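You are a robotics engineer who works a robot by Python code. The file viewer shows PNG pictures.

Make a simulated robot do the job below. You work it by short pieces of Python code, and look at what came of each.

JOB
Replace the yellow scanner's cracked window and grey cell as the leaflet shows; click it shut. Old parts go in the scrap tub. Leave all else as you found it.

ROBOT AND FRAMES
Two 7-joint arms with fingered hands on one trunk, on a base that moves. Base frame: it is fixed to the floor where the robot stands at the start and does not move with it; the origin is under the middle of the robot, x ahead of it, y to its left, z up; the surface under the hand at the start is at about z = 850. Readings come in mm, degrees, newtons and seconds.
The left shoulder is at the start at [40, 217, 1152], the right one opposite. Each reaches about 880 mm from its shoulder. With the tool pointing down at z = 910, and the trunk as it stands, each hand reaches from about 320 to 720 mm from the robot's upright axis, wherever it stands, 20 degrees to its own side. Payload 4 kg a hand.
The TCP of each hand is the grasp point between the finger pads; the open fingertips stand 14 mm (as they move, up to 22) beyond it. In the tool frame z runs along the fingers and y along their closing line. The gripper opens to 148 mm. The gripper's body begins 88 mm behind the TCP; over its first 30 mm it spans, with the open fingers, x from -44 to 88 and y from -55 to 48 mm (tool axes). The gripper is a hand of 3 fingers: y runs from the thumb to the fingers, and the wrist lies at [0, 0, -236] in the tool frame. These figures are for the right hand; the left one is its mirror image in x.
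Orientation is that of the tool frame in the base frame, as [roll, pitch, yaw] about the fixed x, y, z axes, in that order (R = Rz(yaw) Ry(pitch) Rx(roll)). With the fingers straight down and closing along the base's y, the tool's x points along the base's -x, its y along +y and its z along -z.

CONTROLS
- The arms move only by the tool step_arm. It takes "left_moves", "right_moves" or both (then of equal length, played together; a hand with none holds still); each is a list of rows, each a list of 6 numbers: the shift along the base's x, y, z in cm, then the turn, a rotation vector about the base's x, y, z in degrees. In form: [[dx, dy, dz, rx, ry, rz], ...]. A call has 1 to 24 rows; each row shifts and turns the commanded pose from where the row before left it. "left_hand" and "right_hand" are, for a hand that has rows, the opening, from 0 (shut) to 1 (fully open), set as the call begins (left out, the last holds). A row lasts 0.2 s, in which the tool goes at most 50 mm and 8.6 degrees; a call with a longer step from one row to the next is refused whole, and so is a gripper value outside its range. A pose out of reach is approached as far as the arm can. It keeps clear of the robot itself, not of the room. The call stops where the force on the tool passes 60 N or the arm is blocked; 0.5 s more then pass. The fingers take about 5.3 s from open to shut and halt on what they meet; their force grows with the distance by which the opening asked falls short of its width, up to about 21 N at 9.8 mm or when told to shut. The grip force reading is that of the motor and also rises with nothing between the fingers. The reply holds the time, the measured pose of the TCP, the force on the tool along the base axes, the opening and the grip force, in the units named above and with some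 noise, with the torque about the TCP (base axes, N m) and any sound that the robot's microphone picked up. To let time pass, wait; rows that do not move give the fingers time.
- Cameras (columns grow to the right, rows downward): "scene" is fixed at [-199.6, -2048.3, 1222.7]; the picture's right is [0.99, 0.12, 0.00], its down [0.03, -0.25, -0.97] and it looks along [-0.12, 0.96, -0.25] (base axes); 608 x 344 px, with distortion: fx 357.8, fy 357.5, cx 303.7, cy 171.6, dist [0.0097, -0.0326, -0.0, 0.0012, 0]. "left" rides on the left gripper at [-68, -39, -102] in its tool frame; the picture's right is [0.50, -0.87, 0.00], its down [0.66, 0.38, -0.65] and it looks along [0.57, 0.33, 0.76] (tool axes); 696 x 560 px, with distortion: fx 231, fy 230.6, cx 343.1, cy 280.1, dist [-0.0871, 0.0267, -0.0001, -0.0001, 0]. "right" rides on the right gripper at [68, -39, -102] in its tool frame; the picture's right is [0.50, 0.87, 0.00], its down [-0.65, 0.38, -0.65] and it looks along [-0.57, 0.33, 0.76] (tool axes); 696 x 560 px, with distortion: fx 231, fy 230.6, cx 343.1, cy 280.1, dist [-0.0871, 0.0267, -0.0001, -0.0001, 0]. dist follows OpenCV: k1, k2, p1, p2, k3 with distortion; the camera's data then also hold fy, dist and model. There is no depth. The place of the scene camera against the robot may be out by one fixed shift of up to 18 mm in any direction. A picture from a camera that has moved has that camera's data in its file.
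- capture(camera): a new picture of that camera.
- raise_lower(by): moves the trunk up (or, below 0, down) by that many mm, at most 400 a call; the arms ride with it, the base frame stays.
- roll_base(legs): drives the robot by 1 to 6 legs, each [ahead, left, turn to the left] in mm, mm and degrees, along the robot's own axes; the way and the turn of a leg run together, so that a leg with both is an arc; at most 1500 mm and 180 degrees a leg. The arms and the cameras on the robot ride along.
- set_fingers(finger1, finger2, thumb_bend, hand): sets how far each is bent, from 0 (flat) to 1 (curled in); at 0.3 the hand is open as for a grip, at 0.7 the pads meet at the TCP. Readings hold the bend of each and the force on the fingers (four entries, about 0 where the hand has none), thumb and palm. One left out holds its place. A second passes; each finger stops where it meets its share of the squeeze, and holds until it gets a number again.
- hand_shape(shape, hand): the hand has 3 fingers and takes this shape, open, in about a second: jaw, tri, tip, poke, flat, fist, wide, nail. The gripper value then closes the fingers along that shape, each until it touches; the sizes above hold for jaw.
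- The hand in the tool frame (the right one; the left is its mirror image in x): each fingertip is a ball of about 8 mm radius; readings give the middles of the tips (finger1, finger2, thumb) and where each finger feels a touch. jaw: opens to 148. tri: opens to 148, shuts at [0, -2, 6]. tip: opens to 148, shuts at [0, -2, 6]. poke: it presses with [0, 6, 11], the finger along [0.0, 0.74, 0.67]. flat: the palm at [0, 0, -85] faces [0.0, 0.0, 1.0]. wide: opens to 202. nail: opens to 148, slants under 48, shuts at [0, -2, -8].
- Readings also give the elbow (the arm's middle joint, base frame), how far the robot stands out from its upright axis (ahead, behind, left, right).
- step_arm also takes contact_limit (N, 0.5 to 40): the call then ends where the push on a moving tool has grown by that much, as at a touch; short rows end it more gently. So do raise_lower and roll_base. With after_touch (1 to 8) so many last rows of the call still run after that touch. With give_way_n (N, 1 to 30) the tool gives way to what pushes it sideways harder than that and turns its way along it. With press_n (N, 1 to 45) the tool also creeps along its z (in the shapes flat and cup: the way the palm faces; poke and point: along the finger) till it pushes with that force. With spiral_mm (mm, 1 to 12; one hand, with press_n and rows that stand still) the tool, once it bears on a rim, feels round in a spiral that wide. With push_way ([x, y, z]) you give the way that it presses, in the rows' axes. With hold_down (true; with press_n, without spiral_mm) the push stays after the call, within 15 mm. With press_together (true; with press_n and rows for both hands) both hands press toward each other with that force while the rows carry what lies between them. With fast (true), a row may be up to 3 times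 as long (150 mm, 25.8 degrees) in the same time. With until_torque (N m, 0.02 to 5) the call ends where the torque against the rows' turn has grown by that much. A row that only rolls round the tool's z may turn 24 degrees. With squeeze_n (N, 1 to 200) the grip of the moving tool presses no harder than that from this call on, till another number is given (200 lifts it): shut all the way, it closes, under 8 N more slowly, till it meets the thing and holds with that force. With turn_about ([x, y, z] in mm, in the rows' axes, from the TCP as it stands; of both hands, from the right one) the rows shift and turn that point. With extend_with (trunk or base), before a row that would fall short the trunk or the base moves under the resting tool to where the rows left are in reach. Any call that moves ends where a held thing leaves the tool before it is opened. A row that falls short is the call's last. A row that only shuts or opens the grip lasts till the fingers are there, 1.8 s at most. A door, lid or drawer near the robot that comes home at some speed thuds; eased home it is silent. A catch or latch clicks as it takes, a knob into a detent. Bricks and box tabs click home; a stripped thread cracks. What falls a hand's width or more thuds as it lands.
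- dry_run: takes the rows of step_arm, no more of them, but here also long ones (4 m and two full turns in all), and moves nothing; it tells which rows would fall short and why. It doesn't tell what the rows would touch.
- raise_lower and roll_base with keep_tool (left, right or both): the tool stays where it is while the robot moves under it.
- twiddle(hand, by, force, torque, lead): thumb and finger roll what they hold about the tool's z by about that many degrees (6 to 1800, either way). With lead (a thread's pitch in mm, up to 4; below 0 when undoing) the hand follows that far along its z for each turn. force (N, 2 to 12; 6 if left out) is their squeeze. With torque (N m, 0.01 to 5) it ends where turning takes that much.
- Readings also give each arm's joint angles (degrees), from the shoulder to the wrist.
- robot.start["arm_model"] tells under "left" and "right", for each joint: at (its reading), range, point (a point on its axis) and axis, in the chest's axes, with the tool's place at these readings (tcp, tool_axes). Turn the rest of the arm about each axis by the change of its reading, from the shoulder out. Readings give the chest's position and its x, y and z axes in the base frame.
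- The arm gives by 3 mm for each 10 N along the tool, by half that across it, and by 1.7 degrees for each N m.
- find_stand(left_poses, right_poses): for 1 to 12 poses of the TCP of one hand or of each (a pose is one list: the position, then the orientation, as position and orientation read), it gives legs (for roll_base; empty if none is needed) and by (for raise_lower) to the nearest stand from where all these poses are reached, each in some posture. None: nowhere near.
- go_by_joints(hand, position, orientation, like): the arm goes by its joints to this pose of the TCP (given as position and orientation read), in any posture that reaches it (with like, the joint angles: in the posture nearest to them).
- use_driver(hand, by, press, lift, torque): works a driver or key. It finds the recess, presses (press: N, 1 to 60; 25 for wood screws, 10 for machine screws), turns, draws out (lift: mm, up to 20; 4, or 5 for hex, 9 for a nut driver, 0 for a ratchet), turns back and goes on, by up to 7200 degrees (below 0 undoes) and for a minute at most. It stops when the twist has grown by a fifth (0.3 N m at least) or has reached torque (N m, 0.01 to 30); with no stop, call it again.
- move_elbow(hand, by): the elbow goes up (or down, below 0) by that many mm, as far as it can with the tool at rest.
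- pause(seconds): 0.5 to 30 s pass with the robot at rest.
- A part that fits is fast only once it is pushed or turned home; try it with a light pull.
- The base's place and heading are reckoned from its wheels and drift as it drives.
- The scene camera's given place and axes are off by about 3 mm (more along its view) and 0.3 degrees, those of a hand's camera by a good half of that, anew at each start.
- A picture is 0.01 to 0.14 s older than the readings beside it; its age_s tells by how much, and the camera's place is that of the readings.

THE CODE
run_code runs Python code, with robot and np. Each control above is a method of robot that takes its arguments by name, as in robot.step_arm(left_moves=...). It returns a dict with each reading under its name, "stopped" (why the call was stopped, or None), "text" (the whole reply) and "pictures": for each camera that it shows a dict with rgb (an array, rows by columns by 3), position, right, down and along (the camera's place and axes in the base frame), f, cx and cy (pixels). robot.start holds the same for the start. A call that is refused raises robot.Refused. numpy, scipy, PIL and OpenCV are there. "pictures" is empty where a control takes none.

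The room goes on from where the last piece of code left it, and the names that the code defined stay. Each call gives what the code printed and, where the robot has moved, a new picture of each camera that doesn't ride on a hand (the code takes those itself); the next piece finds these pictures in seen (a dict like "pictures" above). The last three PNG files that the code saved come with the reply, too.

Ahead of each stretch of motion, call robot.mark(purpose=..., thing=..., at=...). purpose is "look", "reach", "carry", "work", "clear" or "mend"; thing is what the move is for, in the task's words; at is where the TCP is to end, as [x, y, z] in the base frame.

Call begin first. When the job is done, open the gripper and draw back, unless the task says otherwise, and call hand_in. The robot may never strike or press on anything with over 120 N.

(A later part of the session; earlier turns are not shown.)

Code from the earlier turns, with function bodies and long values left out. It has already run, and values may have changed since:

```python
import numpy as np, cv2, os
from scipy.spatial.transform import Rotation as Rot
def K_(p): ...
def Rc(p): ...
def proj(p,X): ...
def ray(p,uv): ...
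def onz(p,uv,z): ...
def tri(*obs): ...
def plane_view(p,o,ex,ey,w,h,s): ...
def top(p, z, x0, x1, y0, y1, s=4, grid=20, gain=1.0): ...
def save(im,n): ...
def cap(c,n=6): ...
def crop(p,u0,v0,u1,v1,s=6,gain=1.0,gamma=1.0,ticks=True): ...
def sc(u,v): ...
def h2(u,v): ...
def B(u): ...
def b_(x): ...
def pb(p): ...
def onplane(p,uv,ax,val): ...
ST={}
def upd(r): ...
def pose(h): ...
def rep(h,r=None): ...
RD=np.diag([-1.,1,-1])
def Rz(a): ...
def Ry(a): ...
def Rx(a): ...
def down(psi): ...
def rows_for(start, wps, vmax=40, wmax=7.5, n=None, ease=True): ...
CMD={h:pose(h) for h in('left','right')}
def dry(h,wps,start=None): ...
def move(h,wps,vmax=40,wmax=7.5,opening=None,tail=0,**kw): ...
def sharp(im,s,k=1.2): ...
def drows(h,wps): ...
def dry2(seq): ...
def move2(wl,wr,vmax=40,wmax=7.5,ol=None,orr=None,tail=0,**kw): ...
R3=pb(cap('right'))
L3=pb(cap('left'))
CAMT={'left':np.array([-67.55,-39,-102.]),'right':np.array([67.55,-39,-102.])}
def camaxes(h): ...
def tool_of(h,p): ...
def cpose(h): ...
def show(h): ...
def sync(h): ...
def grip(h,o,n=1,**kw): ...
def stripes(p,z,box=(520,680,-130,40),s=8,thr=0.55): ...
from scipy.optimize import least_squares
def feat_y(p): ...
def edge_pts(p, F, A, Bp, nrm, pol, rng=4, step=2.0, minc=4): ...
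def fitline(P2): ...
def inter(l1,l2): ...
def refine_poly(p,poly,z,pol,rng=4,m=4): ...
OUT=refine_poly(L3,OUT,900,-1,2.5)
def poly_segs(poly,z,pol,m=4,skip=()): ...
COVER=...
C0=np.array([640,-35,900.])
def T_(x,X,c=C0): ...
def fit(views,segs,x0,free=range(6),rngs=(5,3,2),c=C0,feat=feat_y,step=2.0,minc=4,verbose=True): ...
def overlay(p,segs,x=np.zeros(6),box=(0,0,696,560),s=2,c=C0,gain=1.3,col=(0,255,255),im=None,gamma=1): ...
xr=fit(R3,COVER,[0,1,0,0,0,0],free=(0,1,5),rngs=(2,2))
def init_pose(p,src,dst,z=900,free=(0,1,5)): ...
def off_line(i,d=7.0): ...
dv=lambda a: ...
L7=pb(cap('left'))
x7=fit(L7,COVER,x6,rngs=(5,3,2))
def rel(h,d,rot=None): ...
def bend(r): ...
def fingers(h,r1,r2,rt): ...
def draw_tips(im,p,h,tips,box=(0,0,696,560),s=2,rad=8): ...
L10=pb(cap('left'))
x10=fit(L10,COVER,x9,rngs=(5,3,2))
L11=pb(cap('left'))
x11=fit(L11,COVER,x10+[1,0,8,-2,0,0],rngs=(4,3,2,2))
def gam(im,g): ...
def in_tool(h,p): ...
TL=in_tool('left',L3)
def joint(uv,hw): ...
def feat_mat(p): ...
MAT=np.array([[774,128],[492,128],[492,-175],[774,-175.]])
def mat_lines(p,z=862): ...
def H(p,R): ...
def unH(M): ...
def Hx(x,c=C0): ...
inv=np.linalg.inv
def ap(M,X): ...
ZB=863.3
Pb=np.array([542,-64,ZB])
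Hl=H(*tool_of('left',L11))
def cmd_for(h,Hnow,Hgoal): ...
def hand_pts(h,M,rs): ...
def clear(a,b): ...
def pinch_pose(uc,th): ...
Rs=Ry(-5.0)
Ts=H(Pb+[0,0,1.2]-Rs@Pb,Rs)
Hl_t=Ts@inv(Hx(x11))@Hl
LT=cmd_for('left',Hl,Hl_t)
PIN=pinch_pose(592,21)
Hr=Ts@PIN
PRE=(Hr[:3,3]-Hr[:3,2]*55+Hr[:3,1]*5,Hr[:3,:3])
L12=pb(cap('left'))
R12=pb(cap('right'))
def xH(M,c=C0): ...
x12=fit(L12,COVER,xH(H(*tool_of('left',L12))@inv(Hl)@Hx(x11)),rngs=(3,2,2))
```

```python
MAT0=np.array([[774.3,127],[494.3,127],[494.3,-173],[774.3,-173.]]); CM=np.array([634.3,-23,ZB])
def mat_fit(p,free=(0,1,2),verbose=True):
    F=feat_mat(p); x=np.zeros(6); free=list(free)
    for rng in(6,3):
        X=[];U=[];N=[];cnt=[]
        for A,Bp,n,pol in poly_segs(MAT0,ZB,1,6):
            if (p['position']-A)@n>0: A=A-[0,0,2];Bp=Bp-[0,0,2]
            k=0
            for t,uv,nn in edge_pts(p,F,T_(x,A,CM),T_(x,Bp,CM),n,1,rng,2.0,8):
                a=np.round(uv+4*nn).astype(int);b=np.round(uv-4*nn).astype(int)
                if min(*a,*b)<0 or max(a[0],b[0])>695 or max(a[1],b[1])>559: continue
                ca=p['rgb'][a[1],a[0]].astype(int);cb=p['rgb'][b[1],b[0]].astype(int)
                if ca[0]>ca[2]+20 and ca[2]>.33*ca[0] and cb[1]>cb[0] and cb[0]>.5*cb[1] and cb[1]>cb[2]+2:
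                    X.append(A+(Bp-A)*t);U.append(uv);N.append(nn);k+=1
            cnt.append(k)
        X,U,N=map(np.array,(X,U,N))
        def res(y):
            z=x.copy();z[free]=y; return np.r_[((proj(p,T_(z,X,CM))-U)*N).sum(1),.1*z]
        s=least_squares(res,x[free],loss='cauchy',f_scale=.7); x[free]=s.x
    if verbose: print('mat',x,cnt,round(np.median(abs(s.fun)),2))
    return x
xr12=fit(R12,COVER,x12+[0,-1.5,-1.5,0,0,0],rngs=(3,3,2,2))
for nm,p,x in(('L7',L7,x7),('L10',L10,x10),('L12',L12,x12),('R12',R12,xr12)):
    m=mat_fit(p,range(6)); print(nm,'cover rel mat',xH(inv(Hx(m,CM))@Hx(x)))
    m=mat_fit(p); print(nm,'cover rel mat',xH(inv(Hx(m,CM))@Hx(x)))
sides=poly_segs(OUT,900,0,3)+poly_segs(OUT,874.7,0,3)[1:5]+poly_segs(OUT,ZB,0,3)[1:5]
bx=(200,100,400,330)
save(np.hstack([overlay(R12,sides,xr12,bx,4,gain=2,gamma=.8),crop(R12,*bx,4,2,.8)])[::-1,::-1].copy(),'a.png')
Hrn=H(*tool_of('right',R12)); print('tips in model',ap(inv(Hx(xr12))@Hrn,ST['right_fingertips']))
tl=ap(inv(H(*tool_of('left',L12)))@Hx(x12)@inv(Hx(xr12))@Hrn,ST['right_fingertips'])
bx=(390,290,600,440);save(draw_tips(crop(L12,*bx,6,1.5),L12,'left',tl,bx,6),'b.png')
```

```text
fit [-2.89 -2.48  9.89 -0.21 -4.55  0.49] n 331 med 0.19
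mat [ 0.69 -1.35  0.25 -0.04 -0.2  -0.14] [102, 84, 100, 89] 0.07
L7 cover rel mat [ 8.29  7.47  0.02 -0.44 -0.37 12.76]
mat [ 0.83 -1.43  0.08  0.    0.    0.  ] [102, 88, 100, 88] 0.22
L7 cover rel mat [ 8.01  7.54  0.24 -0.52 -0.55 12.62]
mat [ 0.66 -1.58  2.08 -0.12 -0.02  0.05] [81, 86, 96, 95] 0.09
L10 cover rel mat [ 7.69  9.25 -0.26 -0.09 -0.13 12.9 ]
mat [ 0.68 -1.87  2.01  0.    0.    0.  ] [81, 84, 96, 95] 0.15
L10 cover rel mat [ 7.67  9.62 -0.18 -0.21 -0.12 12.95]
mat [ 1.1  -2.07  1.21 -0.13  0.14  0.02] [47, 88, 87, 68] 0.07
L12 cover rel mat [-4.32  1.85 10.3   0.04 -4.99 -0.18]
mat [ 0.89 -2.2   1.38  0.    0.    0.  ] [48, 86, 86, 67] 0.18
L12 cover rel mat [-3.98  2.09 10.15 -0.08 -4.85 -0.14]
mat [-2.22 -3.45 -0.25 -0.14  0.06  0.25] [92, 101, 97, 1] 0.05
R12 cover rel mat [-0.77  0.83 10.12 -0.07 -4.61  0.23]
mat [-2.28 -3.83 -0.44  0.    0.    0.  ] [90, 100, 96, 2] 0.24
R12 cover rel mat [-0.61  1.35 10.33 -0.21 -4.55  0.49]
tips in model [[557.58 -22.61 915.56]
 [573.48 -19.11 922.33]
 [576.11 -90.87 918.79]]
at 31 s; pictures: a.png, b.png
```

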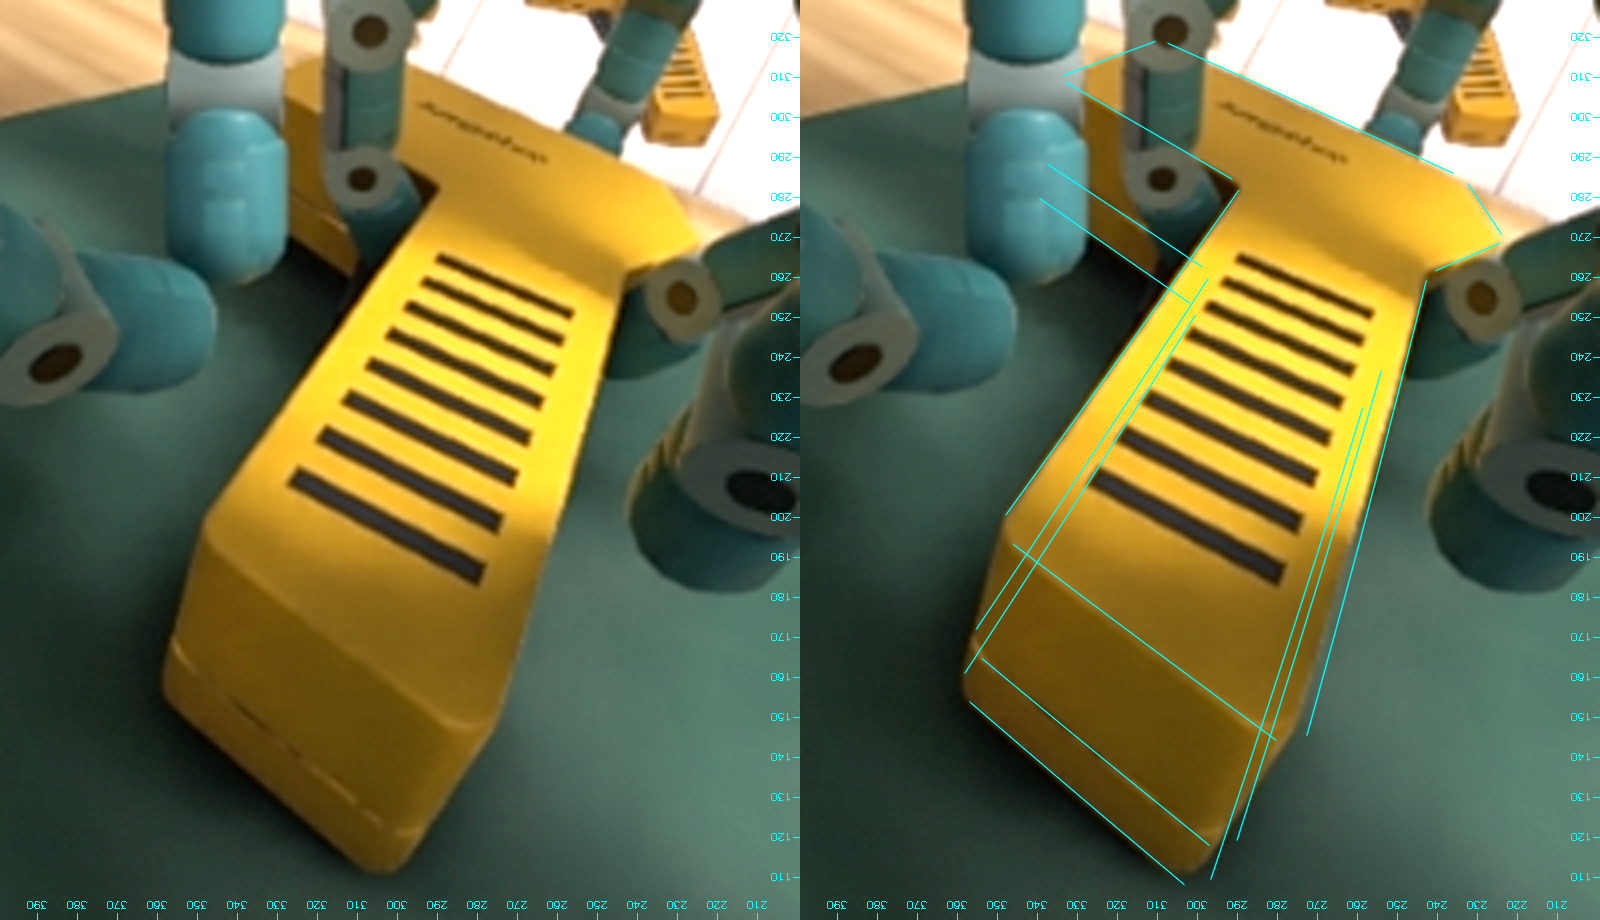

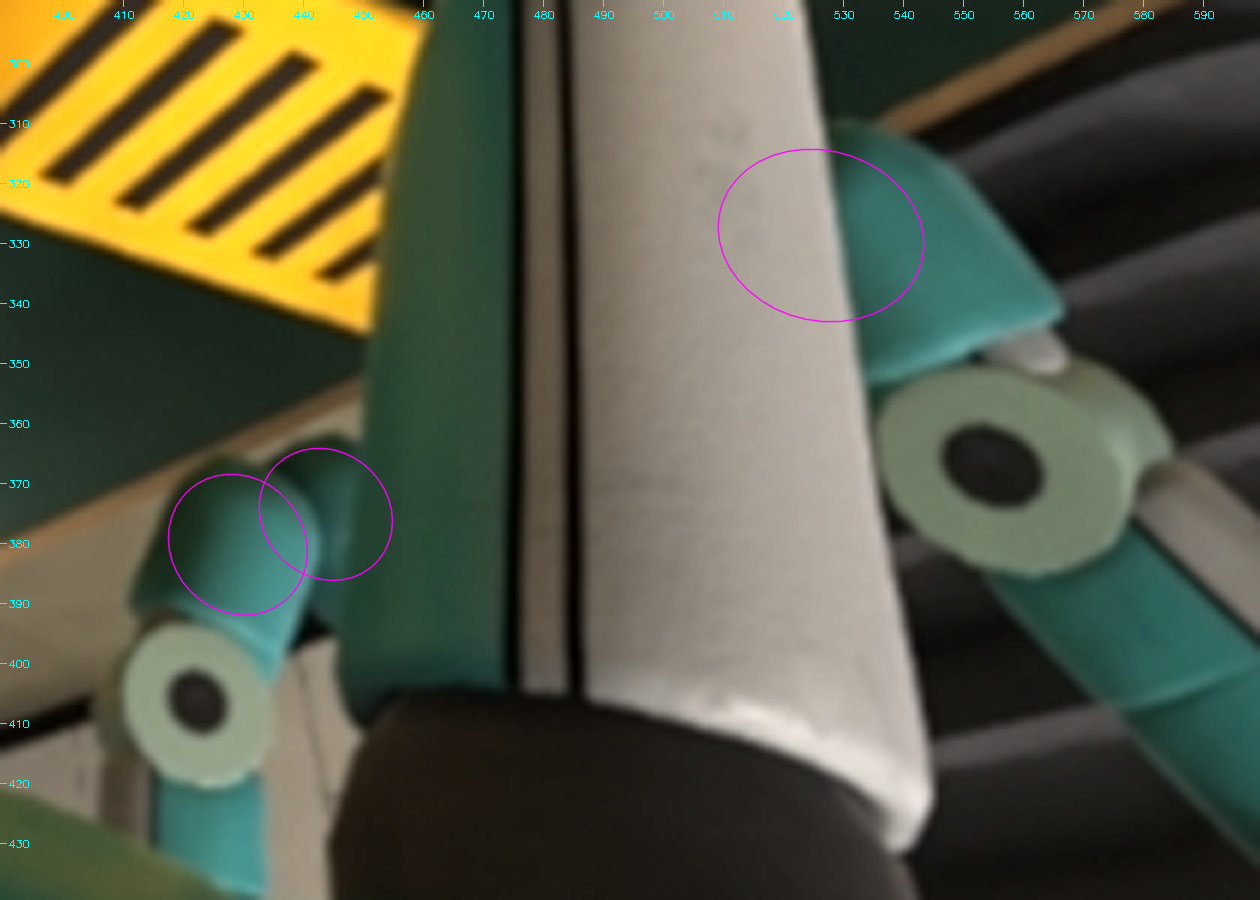

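```python
Hg=Hx(xr12)@PIN; Hg[2,3]+=2.0
tg=cmd_for('right',Hrn,Hg); yv=Hg[:3,1]
robot.mark(purpose='reach',thing="yellow scanner's lower shell",at=B(tg[0]).tolist())
r=move('right',[(tg[0]+yv*5-Hg[:3,2]*12,tg[1]),(tg[0]+yv*2,tg[1])],vmax=10,contact_limit=2.5)
L13=pb(cap('left'));R13=pb(cap('right'))
x13=fit(L13,COVER,x12,rngs=(3,2,2)); xr13=fit(R13,COVER,xr12,rngs=(4,3,2,2))
Hrn=H(*tool_of('right',R13)); print('tips in model',ap(inv(Hx(xr13))@Hrn,ST['right_fingertips']))
m=mat_fit(R13,range(6)); print('tips over mat',ap(inv(Hx(m,CM))@Hrn,ST['right_fingertips'])[:,2]-ZB)
bx=(130,150,480,430)
save(draw_tips(overlay(R13,COVER,xr13,bx,4,gain=2,gamma=.8),R13,'right',ST['right_fingertips'],bx,4)[::-1,::-1].copy(),'a.png')
save(crop(L13,280,160,640,440,4,1.5),'b.png')
```

```text
right t 34.2 pos [586.03 -34.13 883.4 ] rpy [-179.1   25.6 -169.7] F [ 0.57 -0.18 -0.3 ] T [-0.01, -0.02, 0.01] w 57.1 gf 0.5 ff [0.3, 0.5, 0.1, 0.0, 0.1, 0.0] stop None
   tips [[8.8, 4.2, 6.1], [-8.8, 5.2, 5.7], [0.4, -66.1, 5.9]] bend [0.69, 0.69, 0.41] q [90.4, 15.4, -101.1, 116.0, -150.8, 98.6, 154.5]
   extra {'left_touch': [[-41.3, 27.9, 6.3], [25.4, 14.1, 8.1], [1.5, -23.9, 6.0]], 'right_touch': [None, [-8.7, -2.1, 6.1], None], "right joints allow a turn about the tool's z of": [30.0, -360.0]}
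fit [-2.96 -0.74 11.31 -0.63 -5.27  0.51] n 305 med 0.12
fit [-1.47 -2.32 10.64 -0.25 -5.27  0.86] n 328 med 0.27
tips in model [[580.71 -28.77 869.2 ]
 [596.71 -25.24 875.73]
 [599.48 -96.98 872.01]]
mat [-1.28 -2.98  0.28  0.03  0.11  0.28] [98, 91, 82, 14] 0.06
tips over mat [10.81 18.79 15.7 ]
at 34 s; pictures: scene, a.png, b.png
```

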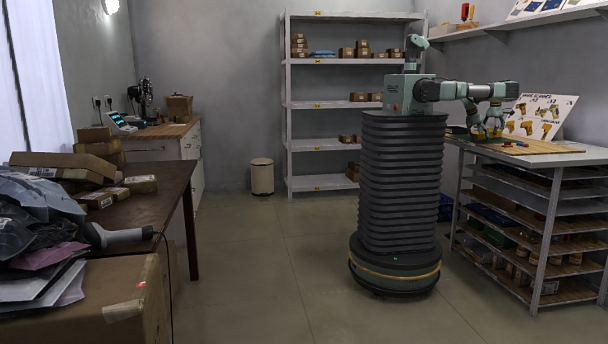

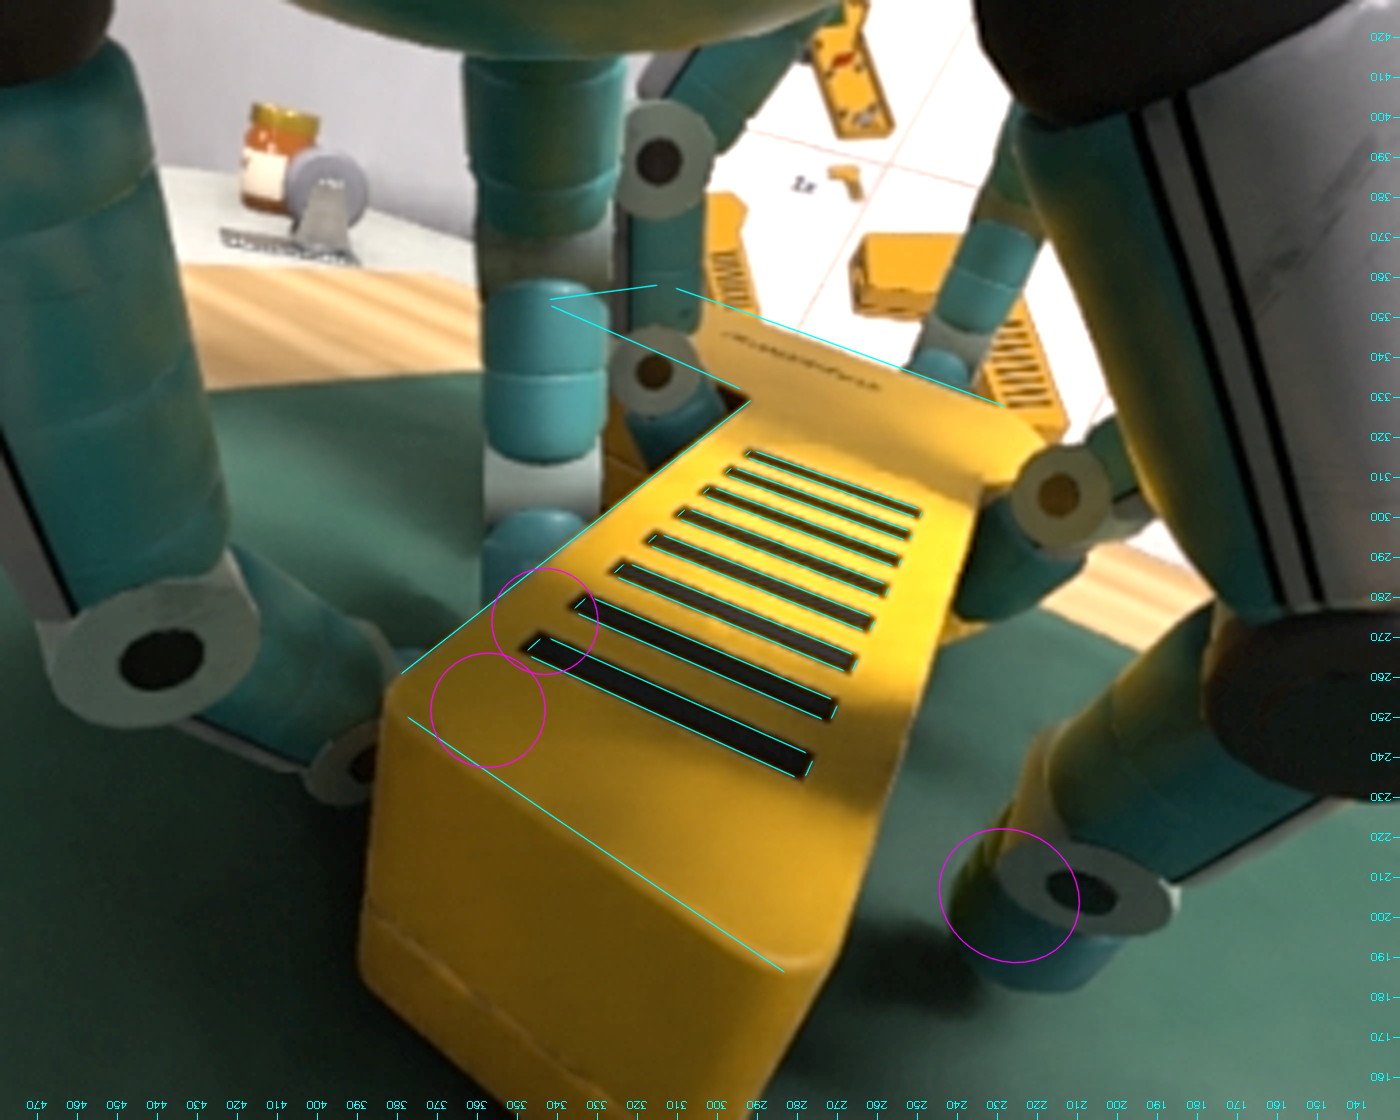

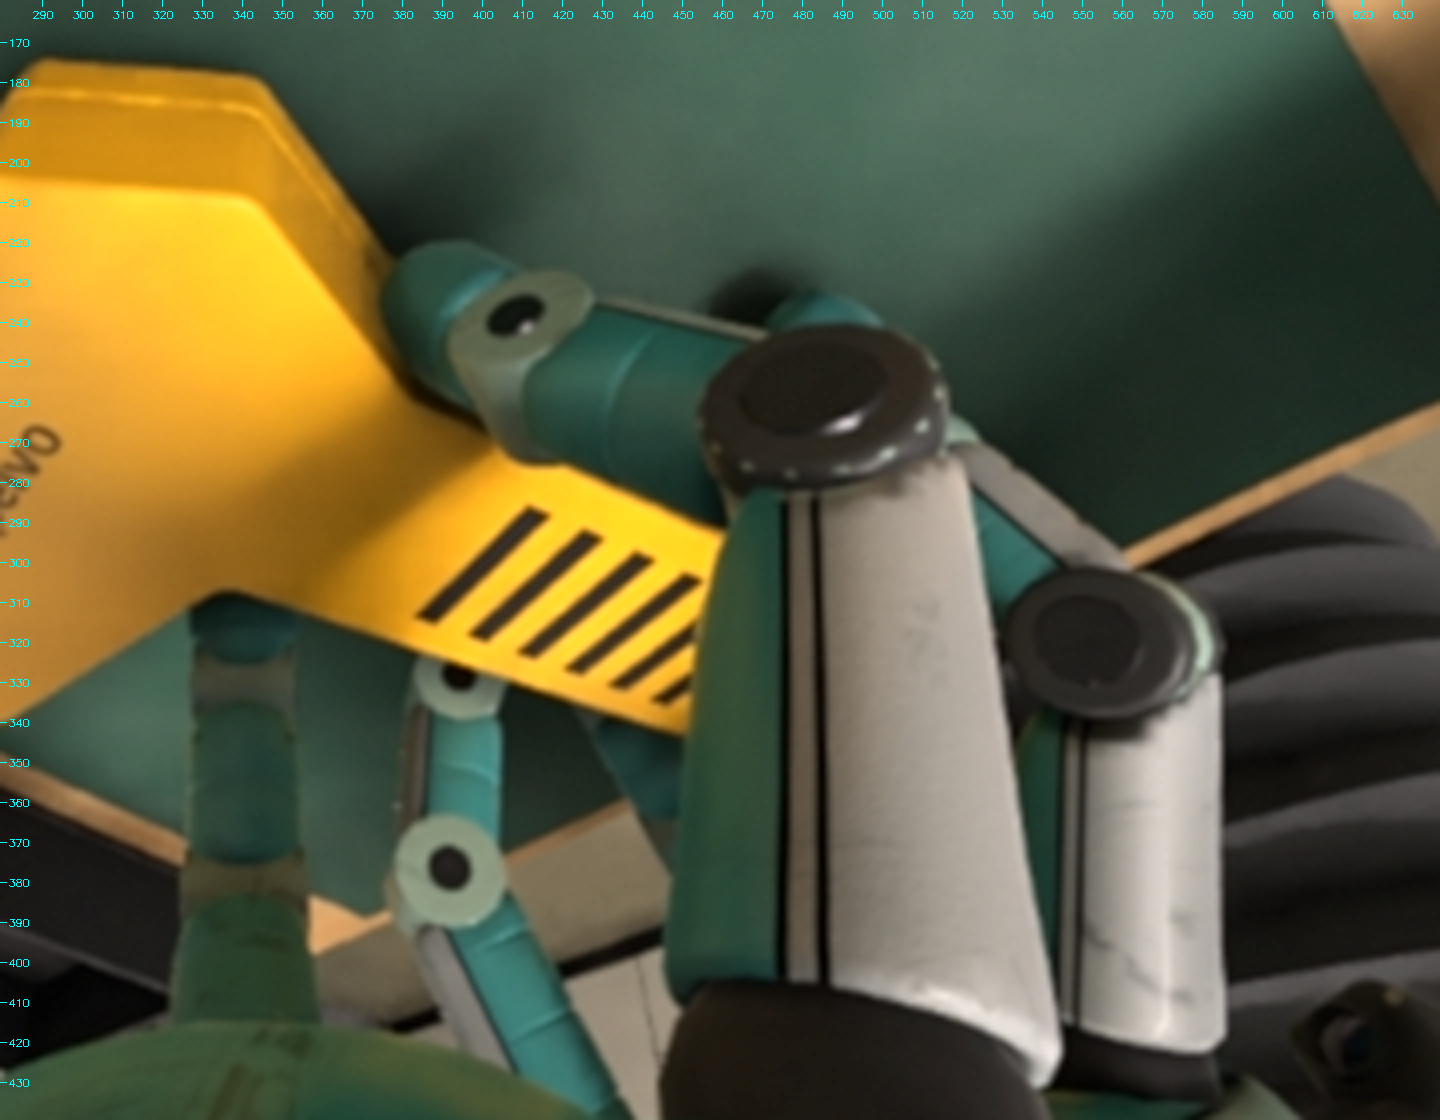

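```python
r=move('right',[rel('right',[0,0.6,-3.2])],vmax=1.5,contact_limit=2.5,tail=2)
def look2(tag=''):
    global Lc,Rc_,xl,xr
    Lc=pb(cap('left'));Rc_=pb(cap('right'))
    xl=fit(Lc,COVER,xl,rngs=(3,3,2,2)); xr=fit(Rc_,COVER,xr,rngs=(4,3,3,2,2))
    Hrn=H(*tool_of('right',Rc_)); print('tips in model',ap(inv(Hx(xr))@Hrn,ST['right_fingertips'])-[0,0,ZB])
    m=mat_fit(Rc_,range(6)); print('tips over mat',ap(inv(Hx(m,CM))@Hrn,ST['right_fingertips'])[:,2]-ZB,'butt',ap(inv(Hx(m,CM))@Hx(xr),[[542,-43,ZB],[542,-85,ZB]])[:,2]-ZB)
    bx=(130,110,480,400)
    save(draw_tips(overlay(Rc_,COVER,xr,bx,4,gain=2,gamma=.8),Rc_,'right',ST['right_fingertips'],bx,4)[::-1,::-1].copy(),'a.png')
    save(overlay(Lc,COVER,xl,(170,140,600,440),3.5,gain=1.4),'b.png')
xl,xr=x13,xr13
look2()
```

```text
right t 35.9 pos [587.4  -34.44 883.  ] rpy [-179.1   25.6 -169.7] F [0.06 0.19 2.  ] T [0.04, 0.01, 0.04] w 56.5 gf 0.7 ff [2.2, 0.7, 0.1, 0.1, 0.1, 0.0] stop None
   tips [[8.8, 4.2, 6.1], [-6.2, 3.9, 7.9], [0.4, -66.1, 5.9]] bend [0.69, 0.69, 0.41] q [90.1, 15.4, -101.2, 115.7, -151.0, 98.5, 154.5]
   extra {'left_mean force': [0.45, -0.71, -1.98], 'left_touch': [[-40.9, 28.3, 5.9], [25.2, 14.3, 6.5], [2.1, -23.4, 6.0]], 'right_mean force': [-0.33, 0.97, 1.38], 'right_touch': [[7.9, -0.1, 11.1], [-2.3, 0.7, 6.9], None], "right joints allow a turn about the tool's z of": [30.0, -360.0]}
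fit [-3.38 -0.58 11.29 -0.53 -5.12  0.58] n 303 med 0.11
fit [-2.61 -3.02 10.54 -0.32 -5.22  0.88] n 331 med 0.27
tips in model [[581.47 -28.2    3.2 ]
 [596.02 -26.25   6.78]
 [600.01 -96.47   5.95]]
mat [-1.22 -3.98 -0.08  0.09  0.11  0.06] [94, 0, 81, 14] 0.05
tips over mat [ 8.5  13.4  13.45] butt [1.75 2.05]
at 36 s; pictures: scene, a.png, b.png
```

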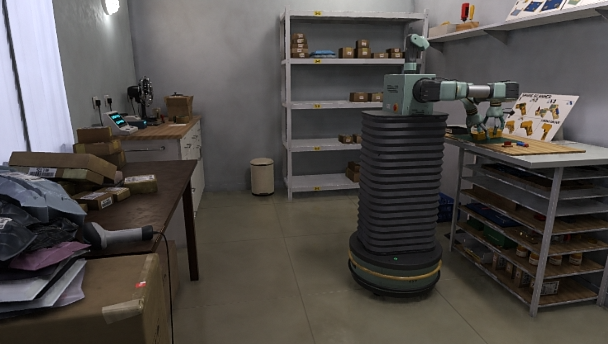

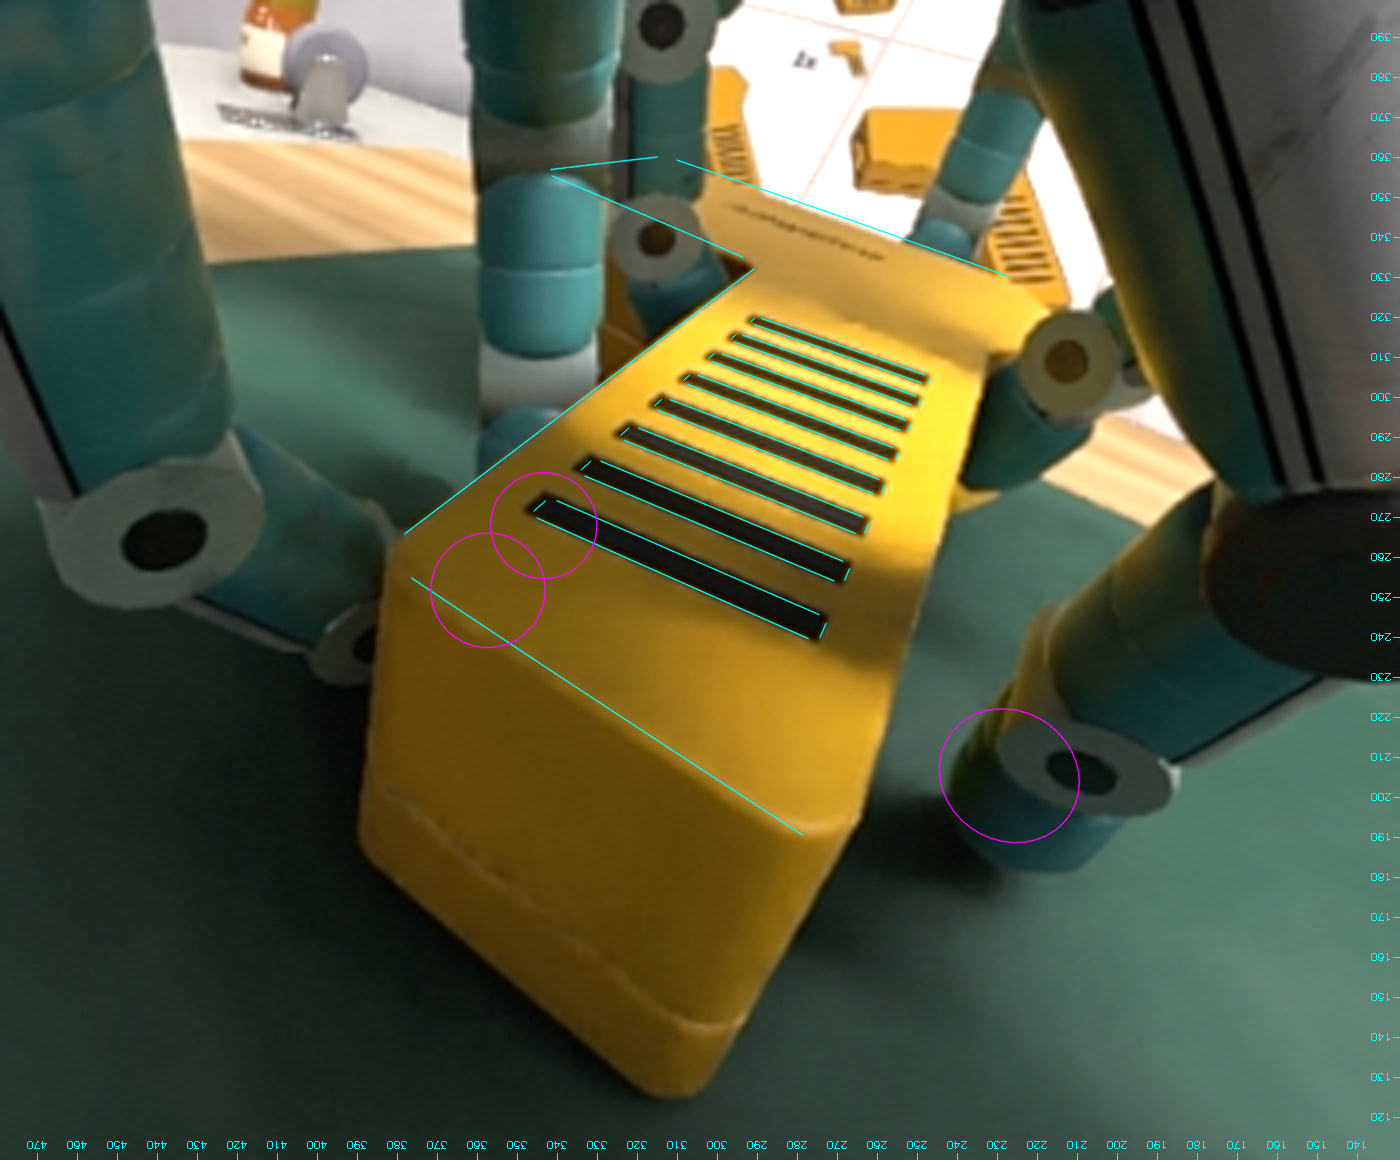

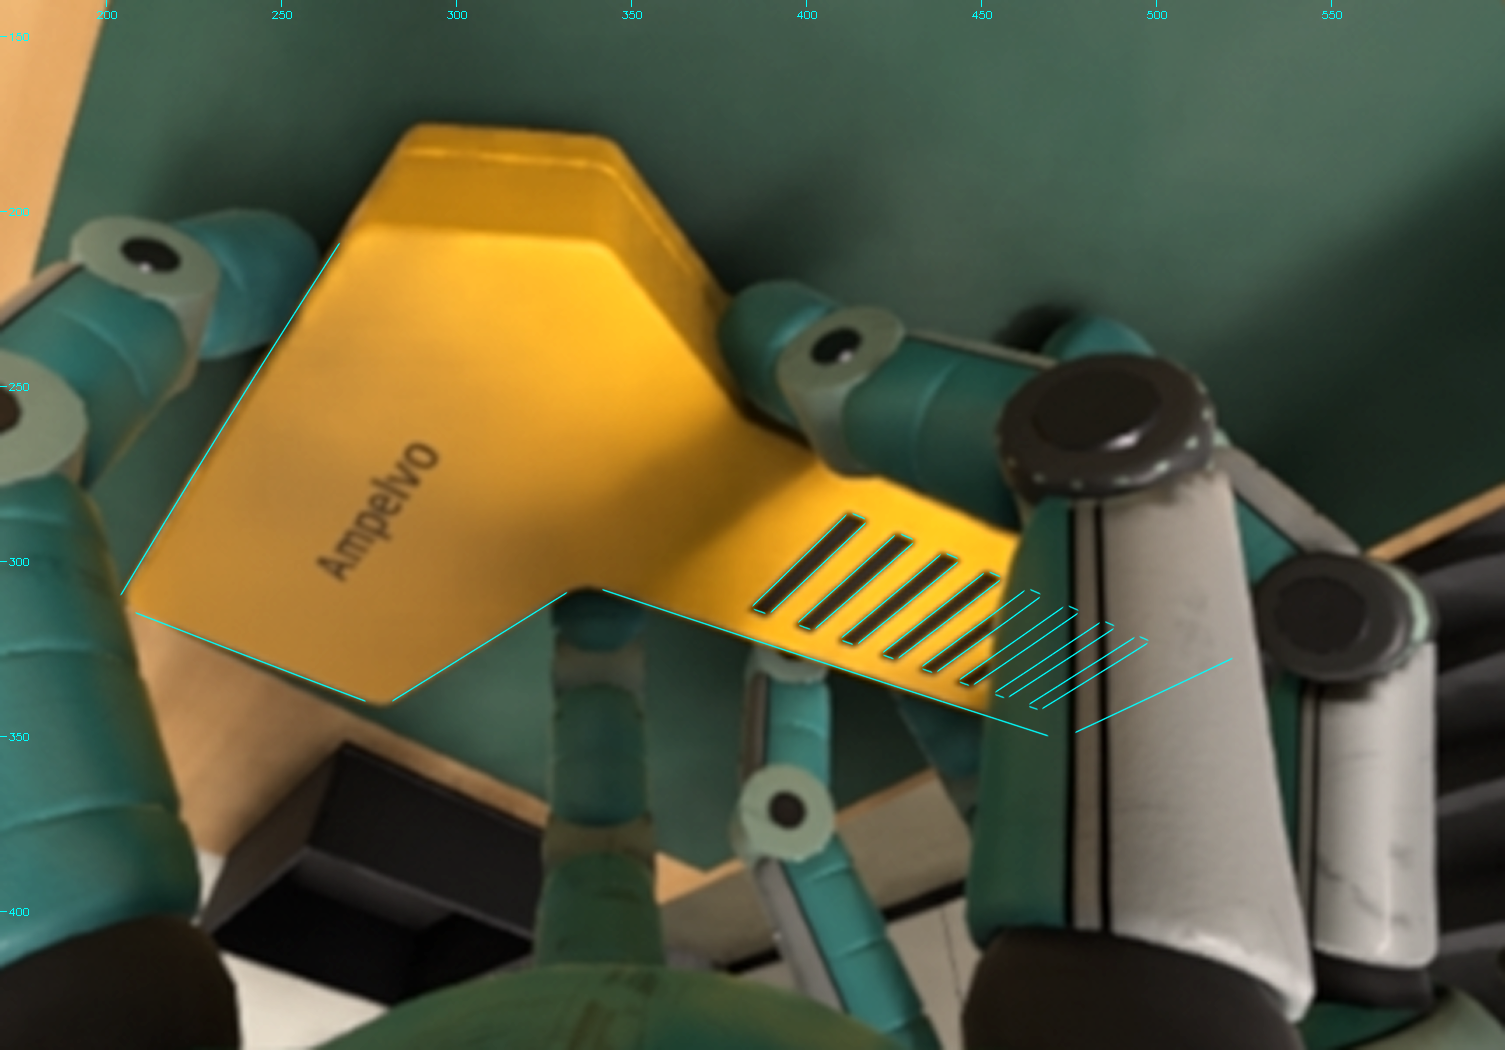

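```python
r=fingers('right',6,6,36)
r=fingers('left',47,24,25)
rep('right')
look2()
```

```text
right t 36.9 pos [587.52 -35.42 881.4 ] rpy [-179.2   25.6 -170. ] F [-0.8  -2.27  1.6 ] T [0.03, -0.04, -0.13] w 38.3 gf 18.0 ff [9.7, 9.6, 0.1, 0.1, 17.4, 0.0] stop None
   tips [[6.0, 6.9, 5.4], [-7.0, 6.5, 5.5], [-0.3, -46.9, 6.1]] bend [0.7, 0.69, 0.51] q [90.1, 15.4, -101.3, 115.8, -151.1, 98.6, 154.6]
   extra {'left_mean force': [0.06, 0.53, -1.83], 'left_touch': [[-41.8, 26.5, 5.9], [24.6, 13.8, 6.5], [1.5, -22.8, 5.9]], 'right_mean force': [-0.73, -0.49, 1.09], 'right_touch': [[4.8, 1.5, 6.5], [-5.9, 2.0, 6.1], [-0.1, -42.8, 6.8]]}
left t 37.9 pos [670.65 -47.04 908.  ] rpy [176.2   3.  156.9] F [-0.23  0.28 -0.7 ] T [-0.04, 0.01, 0.09] w 58.9 gf 12.5 ff [5.7, 8.1, 0.1, 0.0, 11.0, 0.0] stop None
   tips [[-47.4, 29.2, 6.2], [28.0, 19.4, 7.6], [0.1, -27.4, 6.7]] bend [0.44, 0.55, 0.61] q [89.4, 6.1, -90.3, 72.9, -130.8, 109.3, -81.0]
   extra {'left_mean force': [-0.18, 1.36, -1.29], 'left_touch': [[-42.2, 28.5, 6.6], [24.7, 14.6, 8.0], [2.2, -22.7, 7.1]], 'right_mean force': [0.0, -1.51, 0.01], 'right_touch': [[5.8, 1.4, 5.7], [-6.6, 1.0, 5.3], [0.1, -42.8, 6.6]]}
right t 37.9 pos [587.57 -34.91 881.1 ] rpy [-179.3   25.5 -170.1] F [-0.53 -0.36 -0.4 ] T [0.07, -0.0, -0.11] w 38.2 gf 19.2 ff [10.3, 10.4, 0.1, 0.1, 17.7, 0.1] stop None
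   tips [[6.9, 5.0, 6.1], [-7.1, 4.9, 6.3], [-0.3, -46.9, 6.1]] bend [0.7, 0.7, 0.5] q [90.0, 15.5, -101.2, 115.8, -151.2, 98.4, 154.7]
fit [-2.85  0.87 10.19 -0.03 -5.22 -0.73] n 303 med 0.12
fit [-1.55 -2.01 10.25 -0.25 -5.17 -0.04] n 329 med 0.31
tips in model [[582.29 -29.91   4.17]
 [595.31 -27.82   8.89]
 [597.71 -79.94   6.25]]
mat [-1.86 -3.56  0.6  -0.16  0.21  0.23] [96, 91, 88, 8] 0.06
tips over mat [ 8.54 14.45 12.13] butt [0.63 0.7 ]
at 38 s; pictures: scene, a.png, b.png
```

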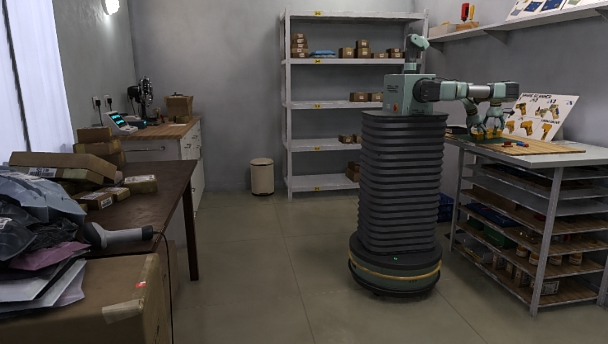

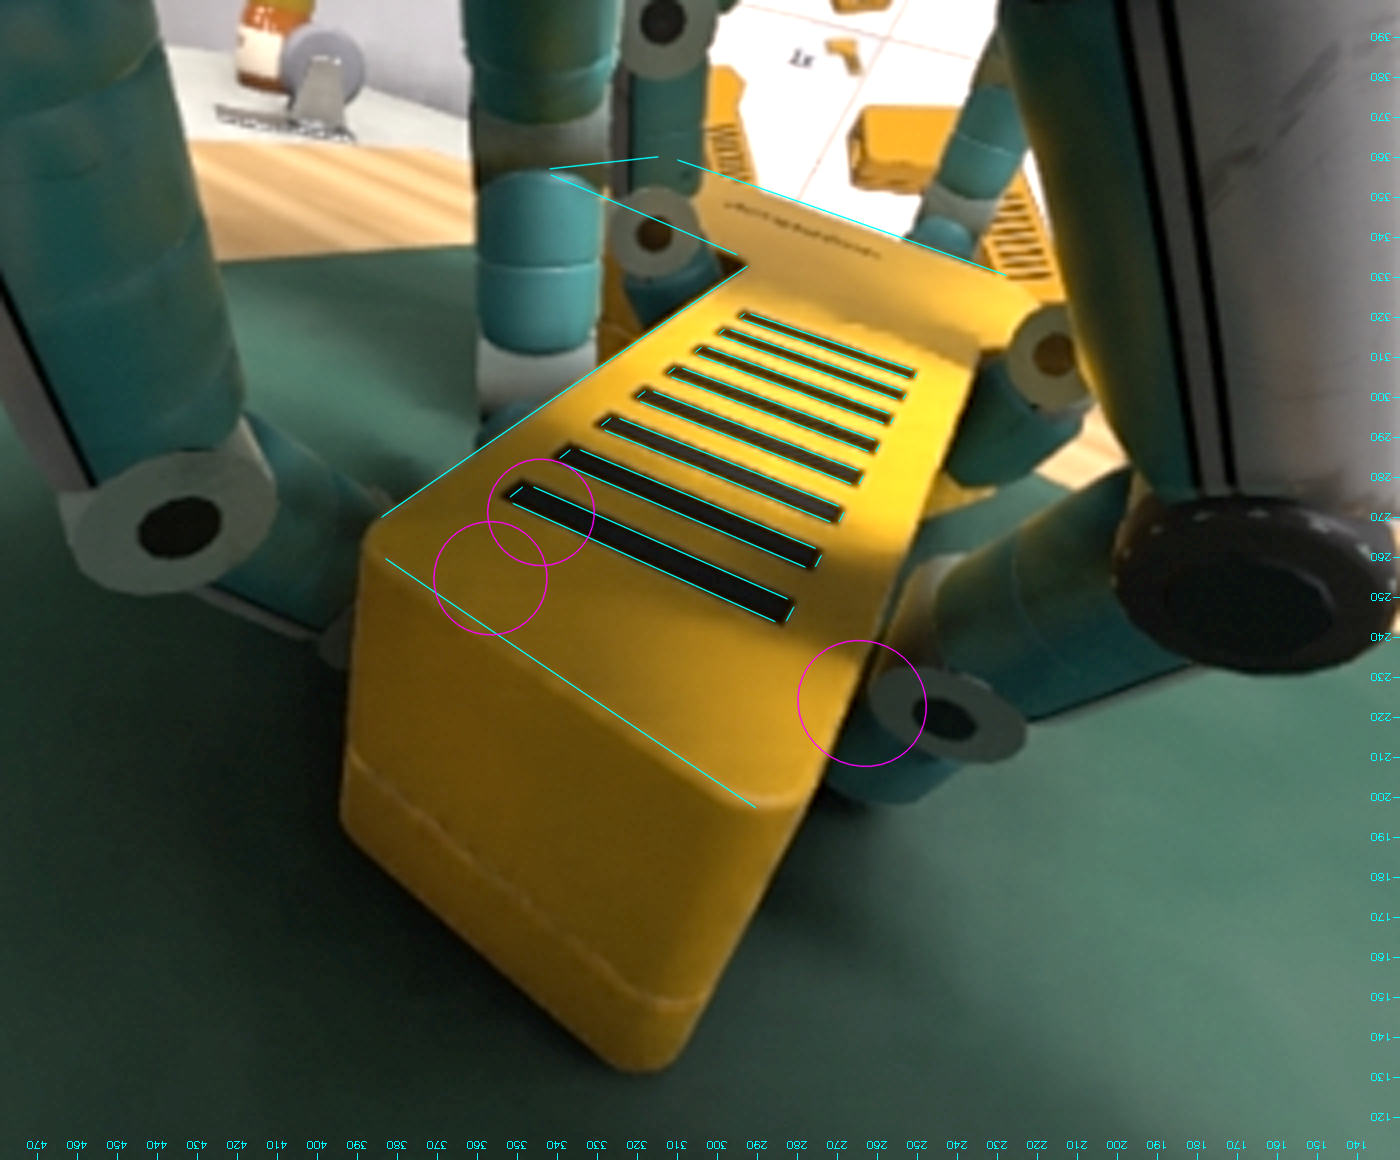

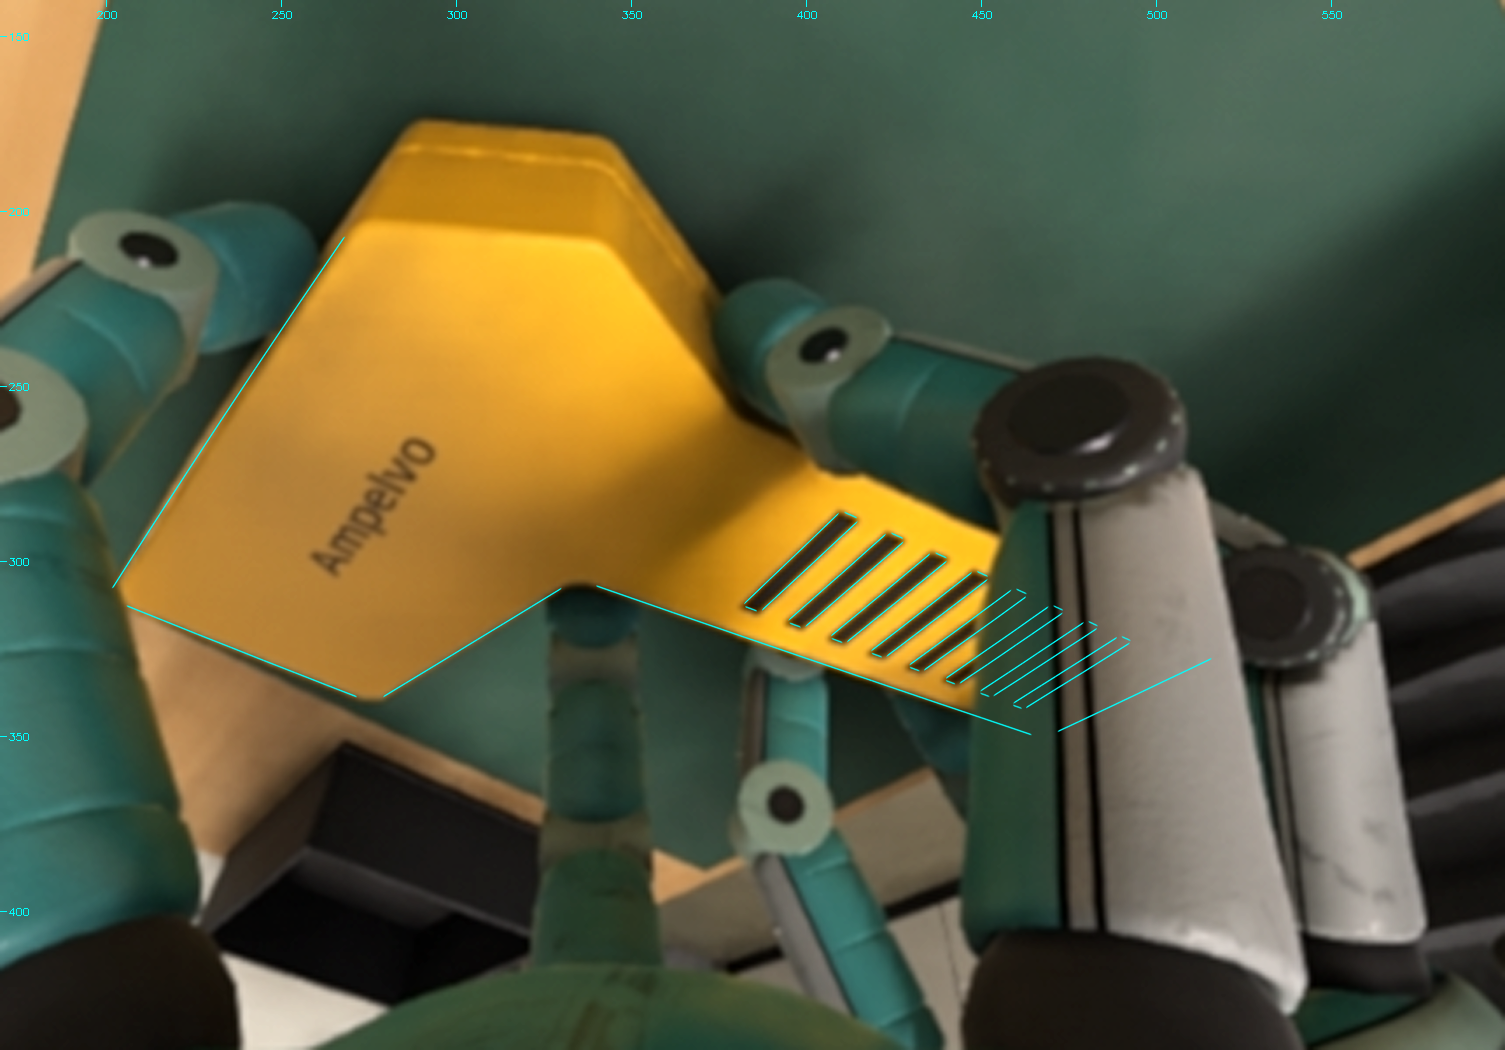

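```python
RH0=CMD['right'];LH0=CMD['left']
robot.mark(purpose='work',thing="yellow scanner's cover",at=B(CMD['left'][0]+[0,0,12]).tolist())
r=move2([rel('left',[-.8,0,7])],[rel('right',[0,0,-4])],vmax=1.3,tail=2)
look2()
```

```text
left t 39.5 pos [668.86 -47.43 912.5 ] rpy [175.8   3.3 156.7] F [ 0.35  0.1  -6.8 ] T [0.05, -0.19, 0.02] w 58.6 gf 10.4 ff [5.4, 7.2, 0.0, 0.0, 9.2, 0.1] stop None
   tips [[-47.4, 29.2, 6.2], [27.8, 19.3, 9.0], [0.1, -27.4, 6.7]] bend [0.44, 0.55, 0.61] q [90.0, 6.3, -90.4, 73.7, -130.8, 109.6, -80.6]
   extra {'left_mean force': [-0.49, 0.78, -6.97], 'left_touch': [[-42.9, 26.7, 6.6], [25.8, 15.1, 8.2], [1.9, -22.0, 6.9]], 'right_mean force': [-0.16, -0.61, 8.21], 'right_touch': [[4.1, 1.3, 4.8], [-7.2, 1.3, 5.3], [0.0, -41.8, 7.1]], "left joints allow a turn about the tool's z of": [90.0, -270.0], "right joints allow a turn about the tool's z of": [30.0, -360.0]}
right t 39.5 pos [587.61 -31.69 879.1 ] rpy [-178.7   25.8 -169.7] F [-0.24 -0.45  8.6 ] T [-0.25, -0.14, -0.1] w 38.0 gf 20.4 ff [10.7, 11.3, 0.0, 0.0, 19.0, 0.0] stop None
   tips [[4.8, 6.2, 5.0], [-7.8, 4.6, 5.1], [-0.3, -46.9, 6.1]] bend [0.71, 0.7, 0.5] q [90.0, 14.9, -101.6, 115.5, -151.6, 98.8, 154.8]
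   extra {'left_mean force': [-0.49, 0.78, -6.97], 'left_touch': [[-42.9, 26.7, 6.6], [25.8, 15.1, 8.2], [1.9, -22.0, 6.9]], 'right_mean force': [-0.16, -0.61, 8.21], 'right_touch': [[4.1, 1.3, 4.8], [-7.2, 1.3, 5.3], [0.0, -41.8, 7.1]], "left joints allow a turn about the tool's z of": [90.0, -270.0], "right joints allow a turn about the tool's z of": [30.0, -360.0]}
fit [-3.81  1.84 13.05  0.41 -7.68 -1.14] n 300 med 0.12
fit [-15.44  -4.29  14.56   0.74  -2.98   2.87] n 297 med 0.52
tips in model [[599.24 -21.98  -2.72]
 [610.98 -22.05   2.11]
 [610.65 -74.05  -0.32]]
mat [-1.47 -2.58  0.62 -0.08  0.13  0.21] [96, 91, 86, 9] 0.07
tips over mat [ 9.21 14.67 11.49] butt [8.52 7.92]
at 40 s; pictures: scene, a.png, b.png
```

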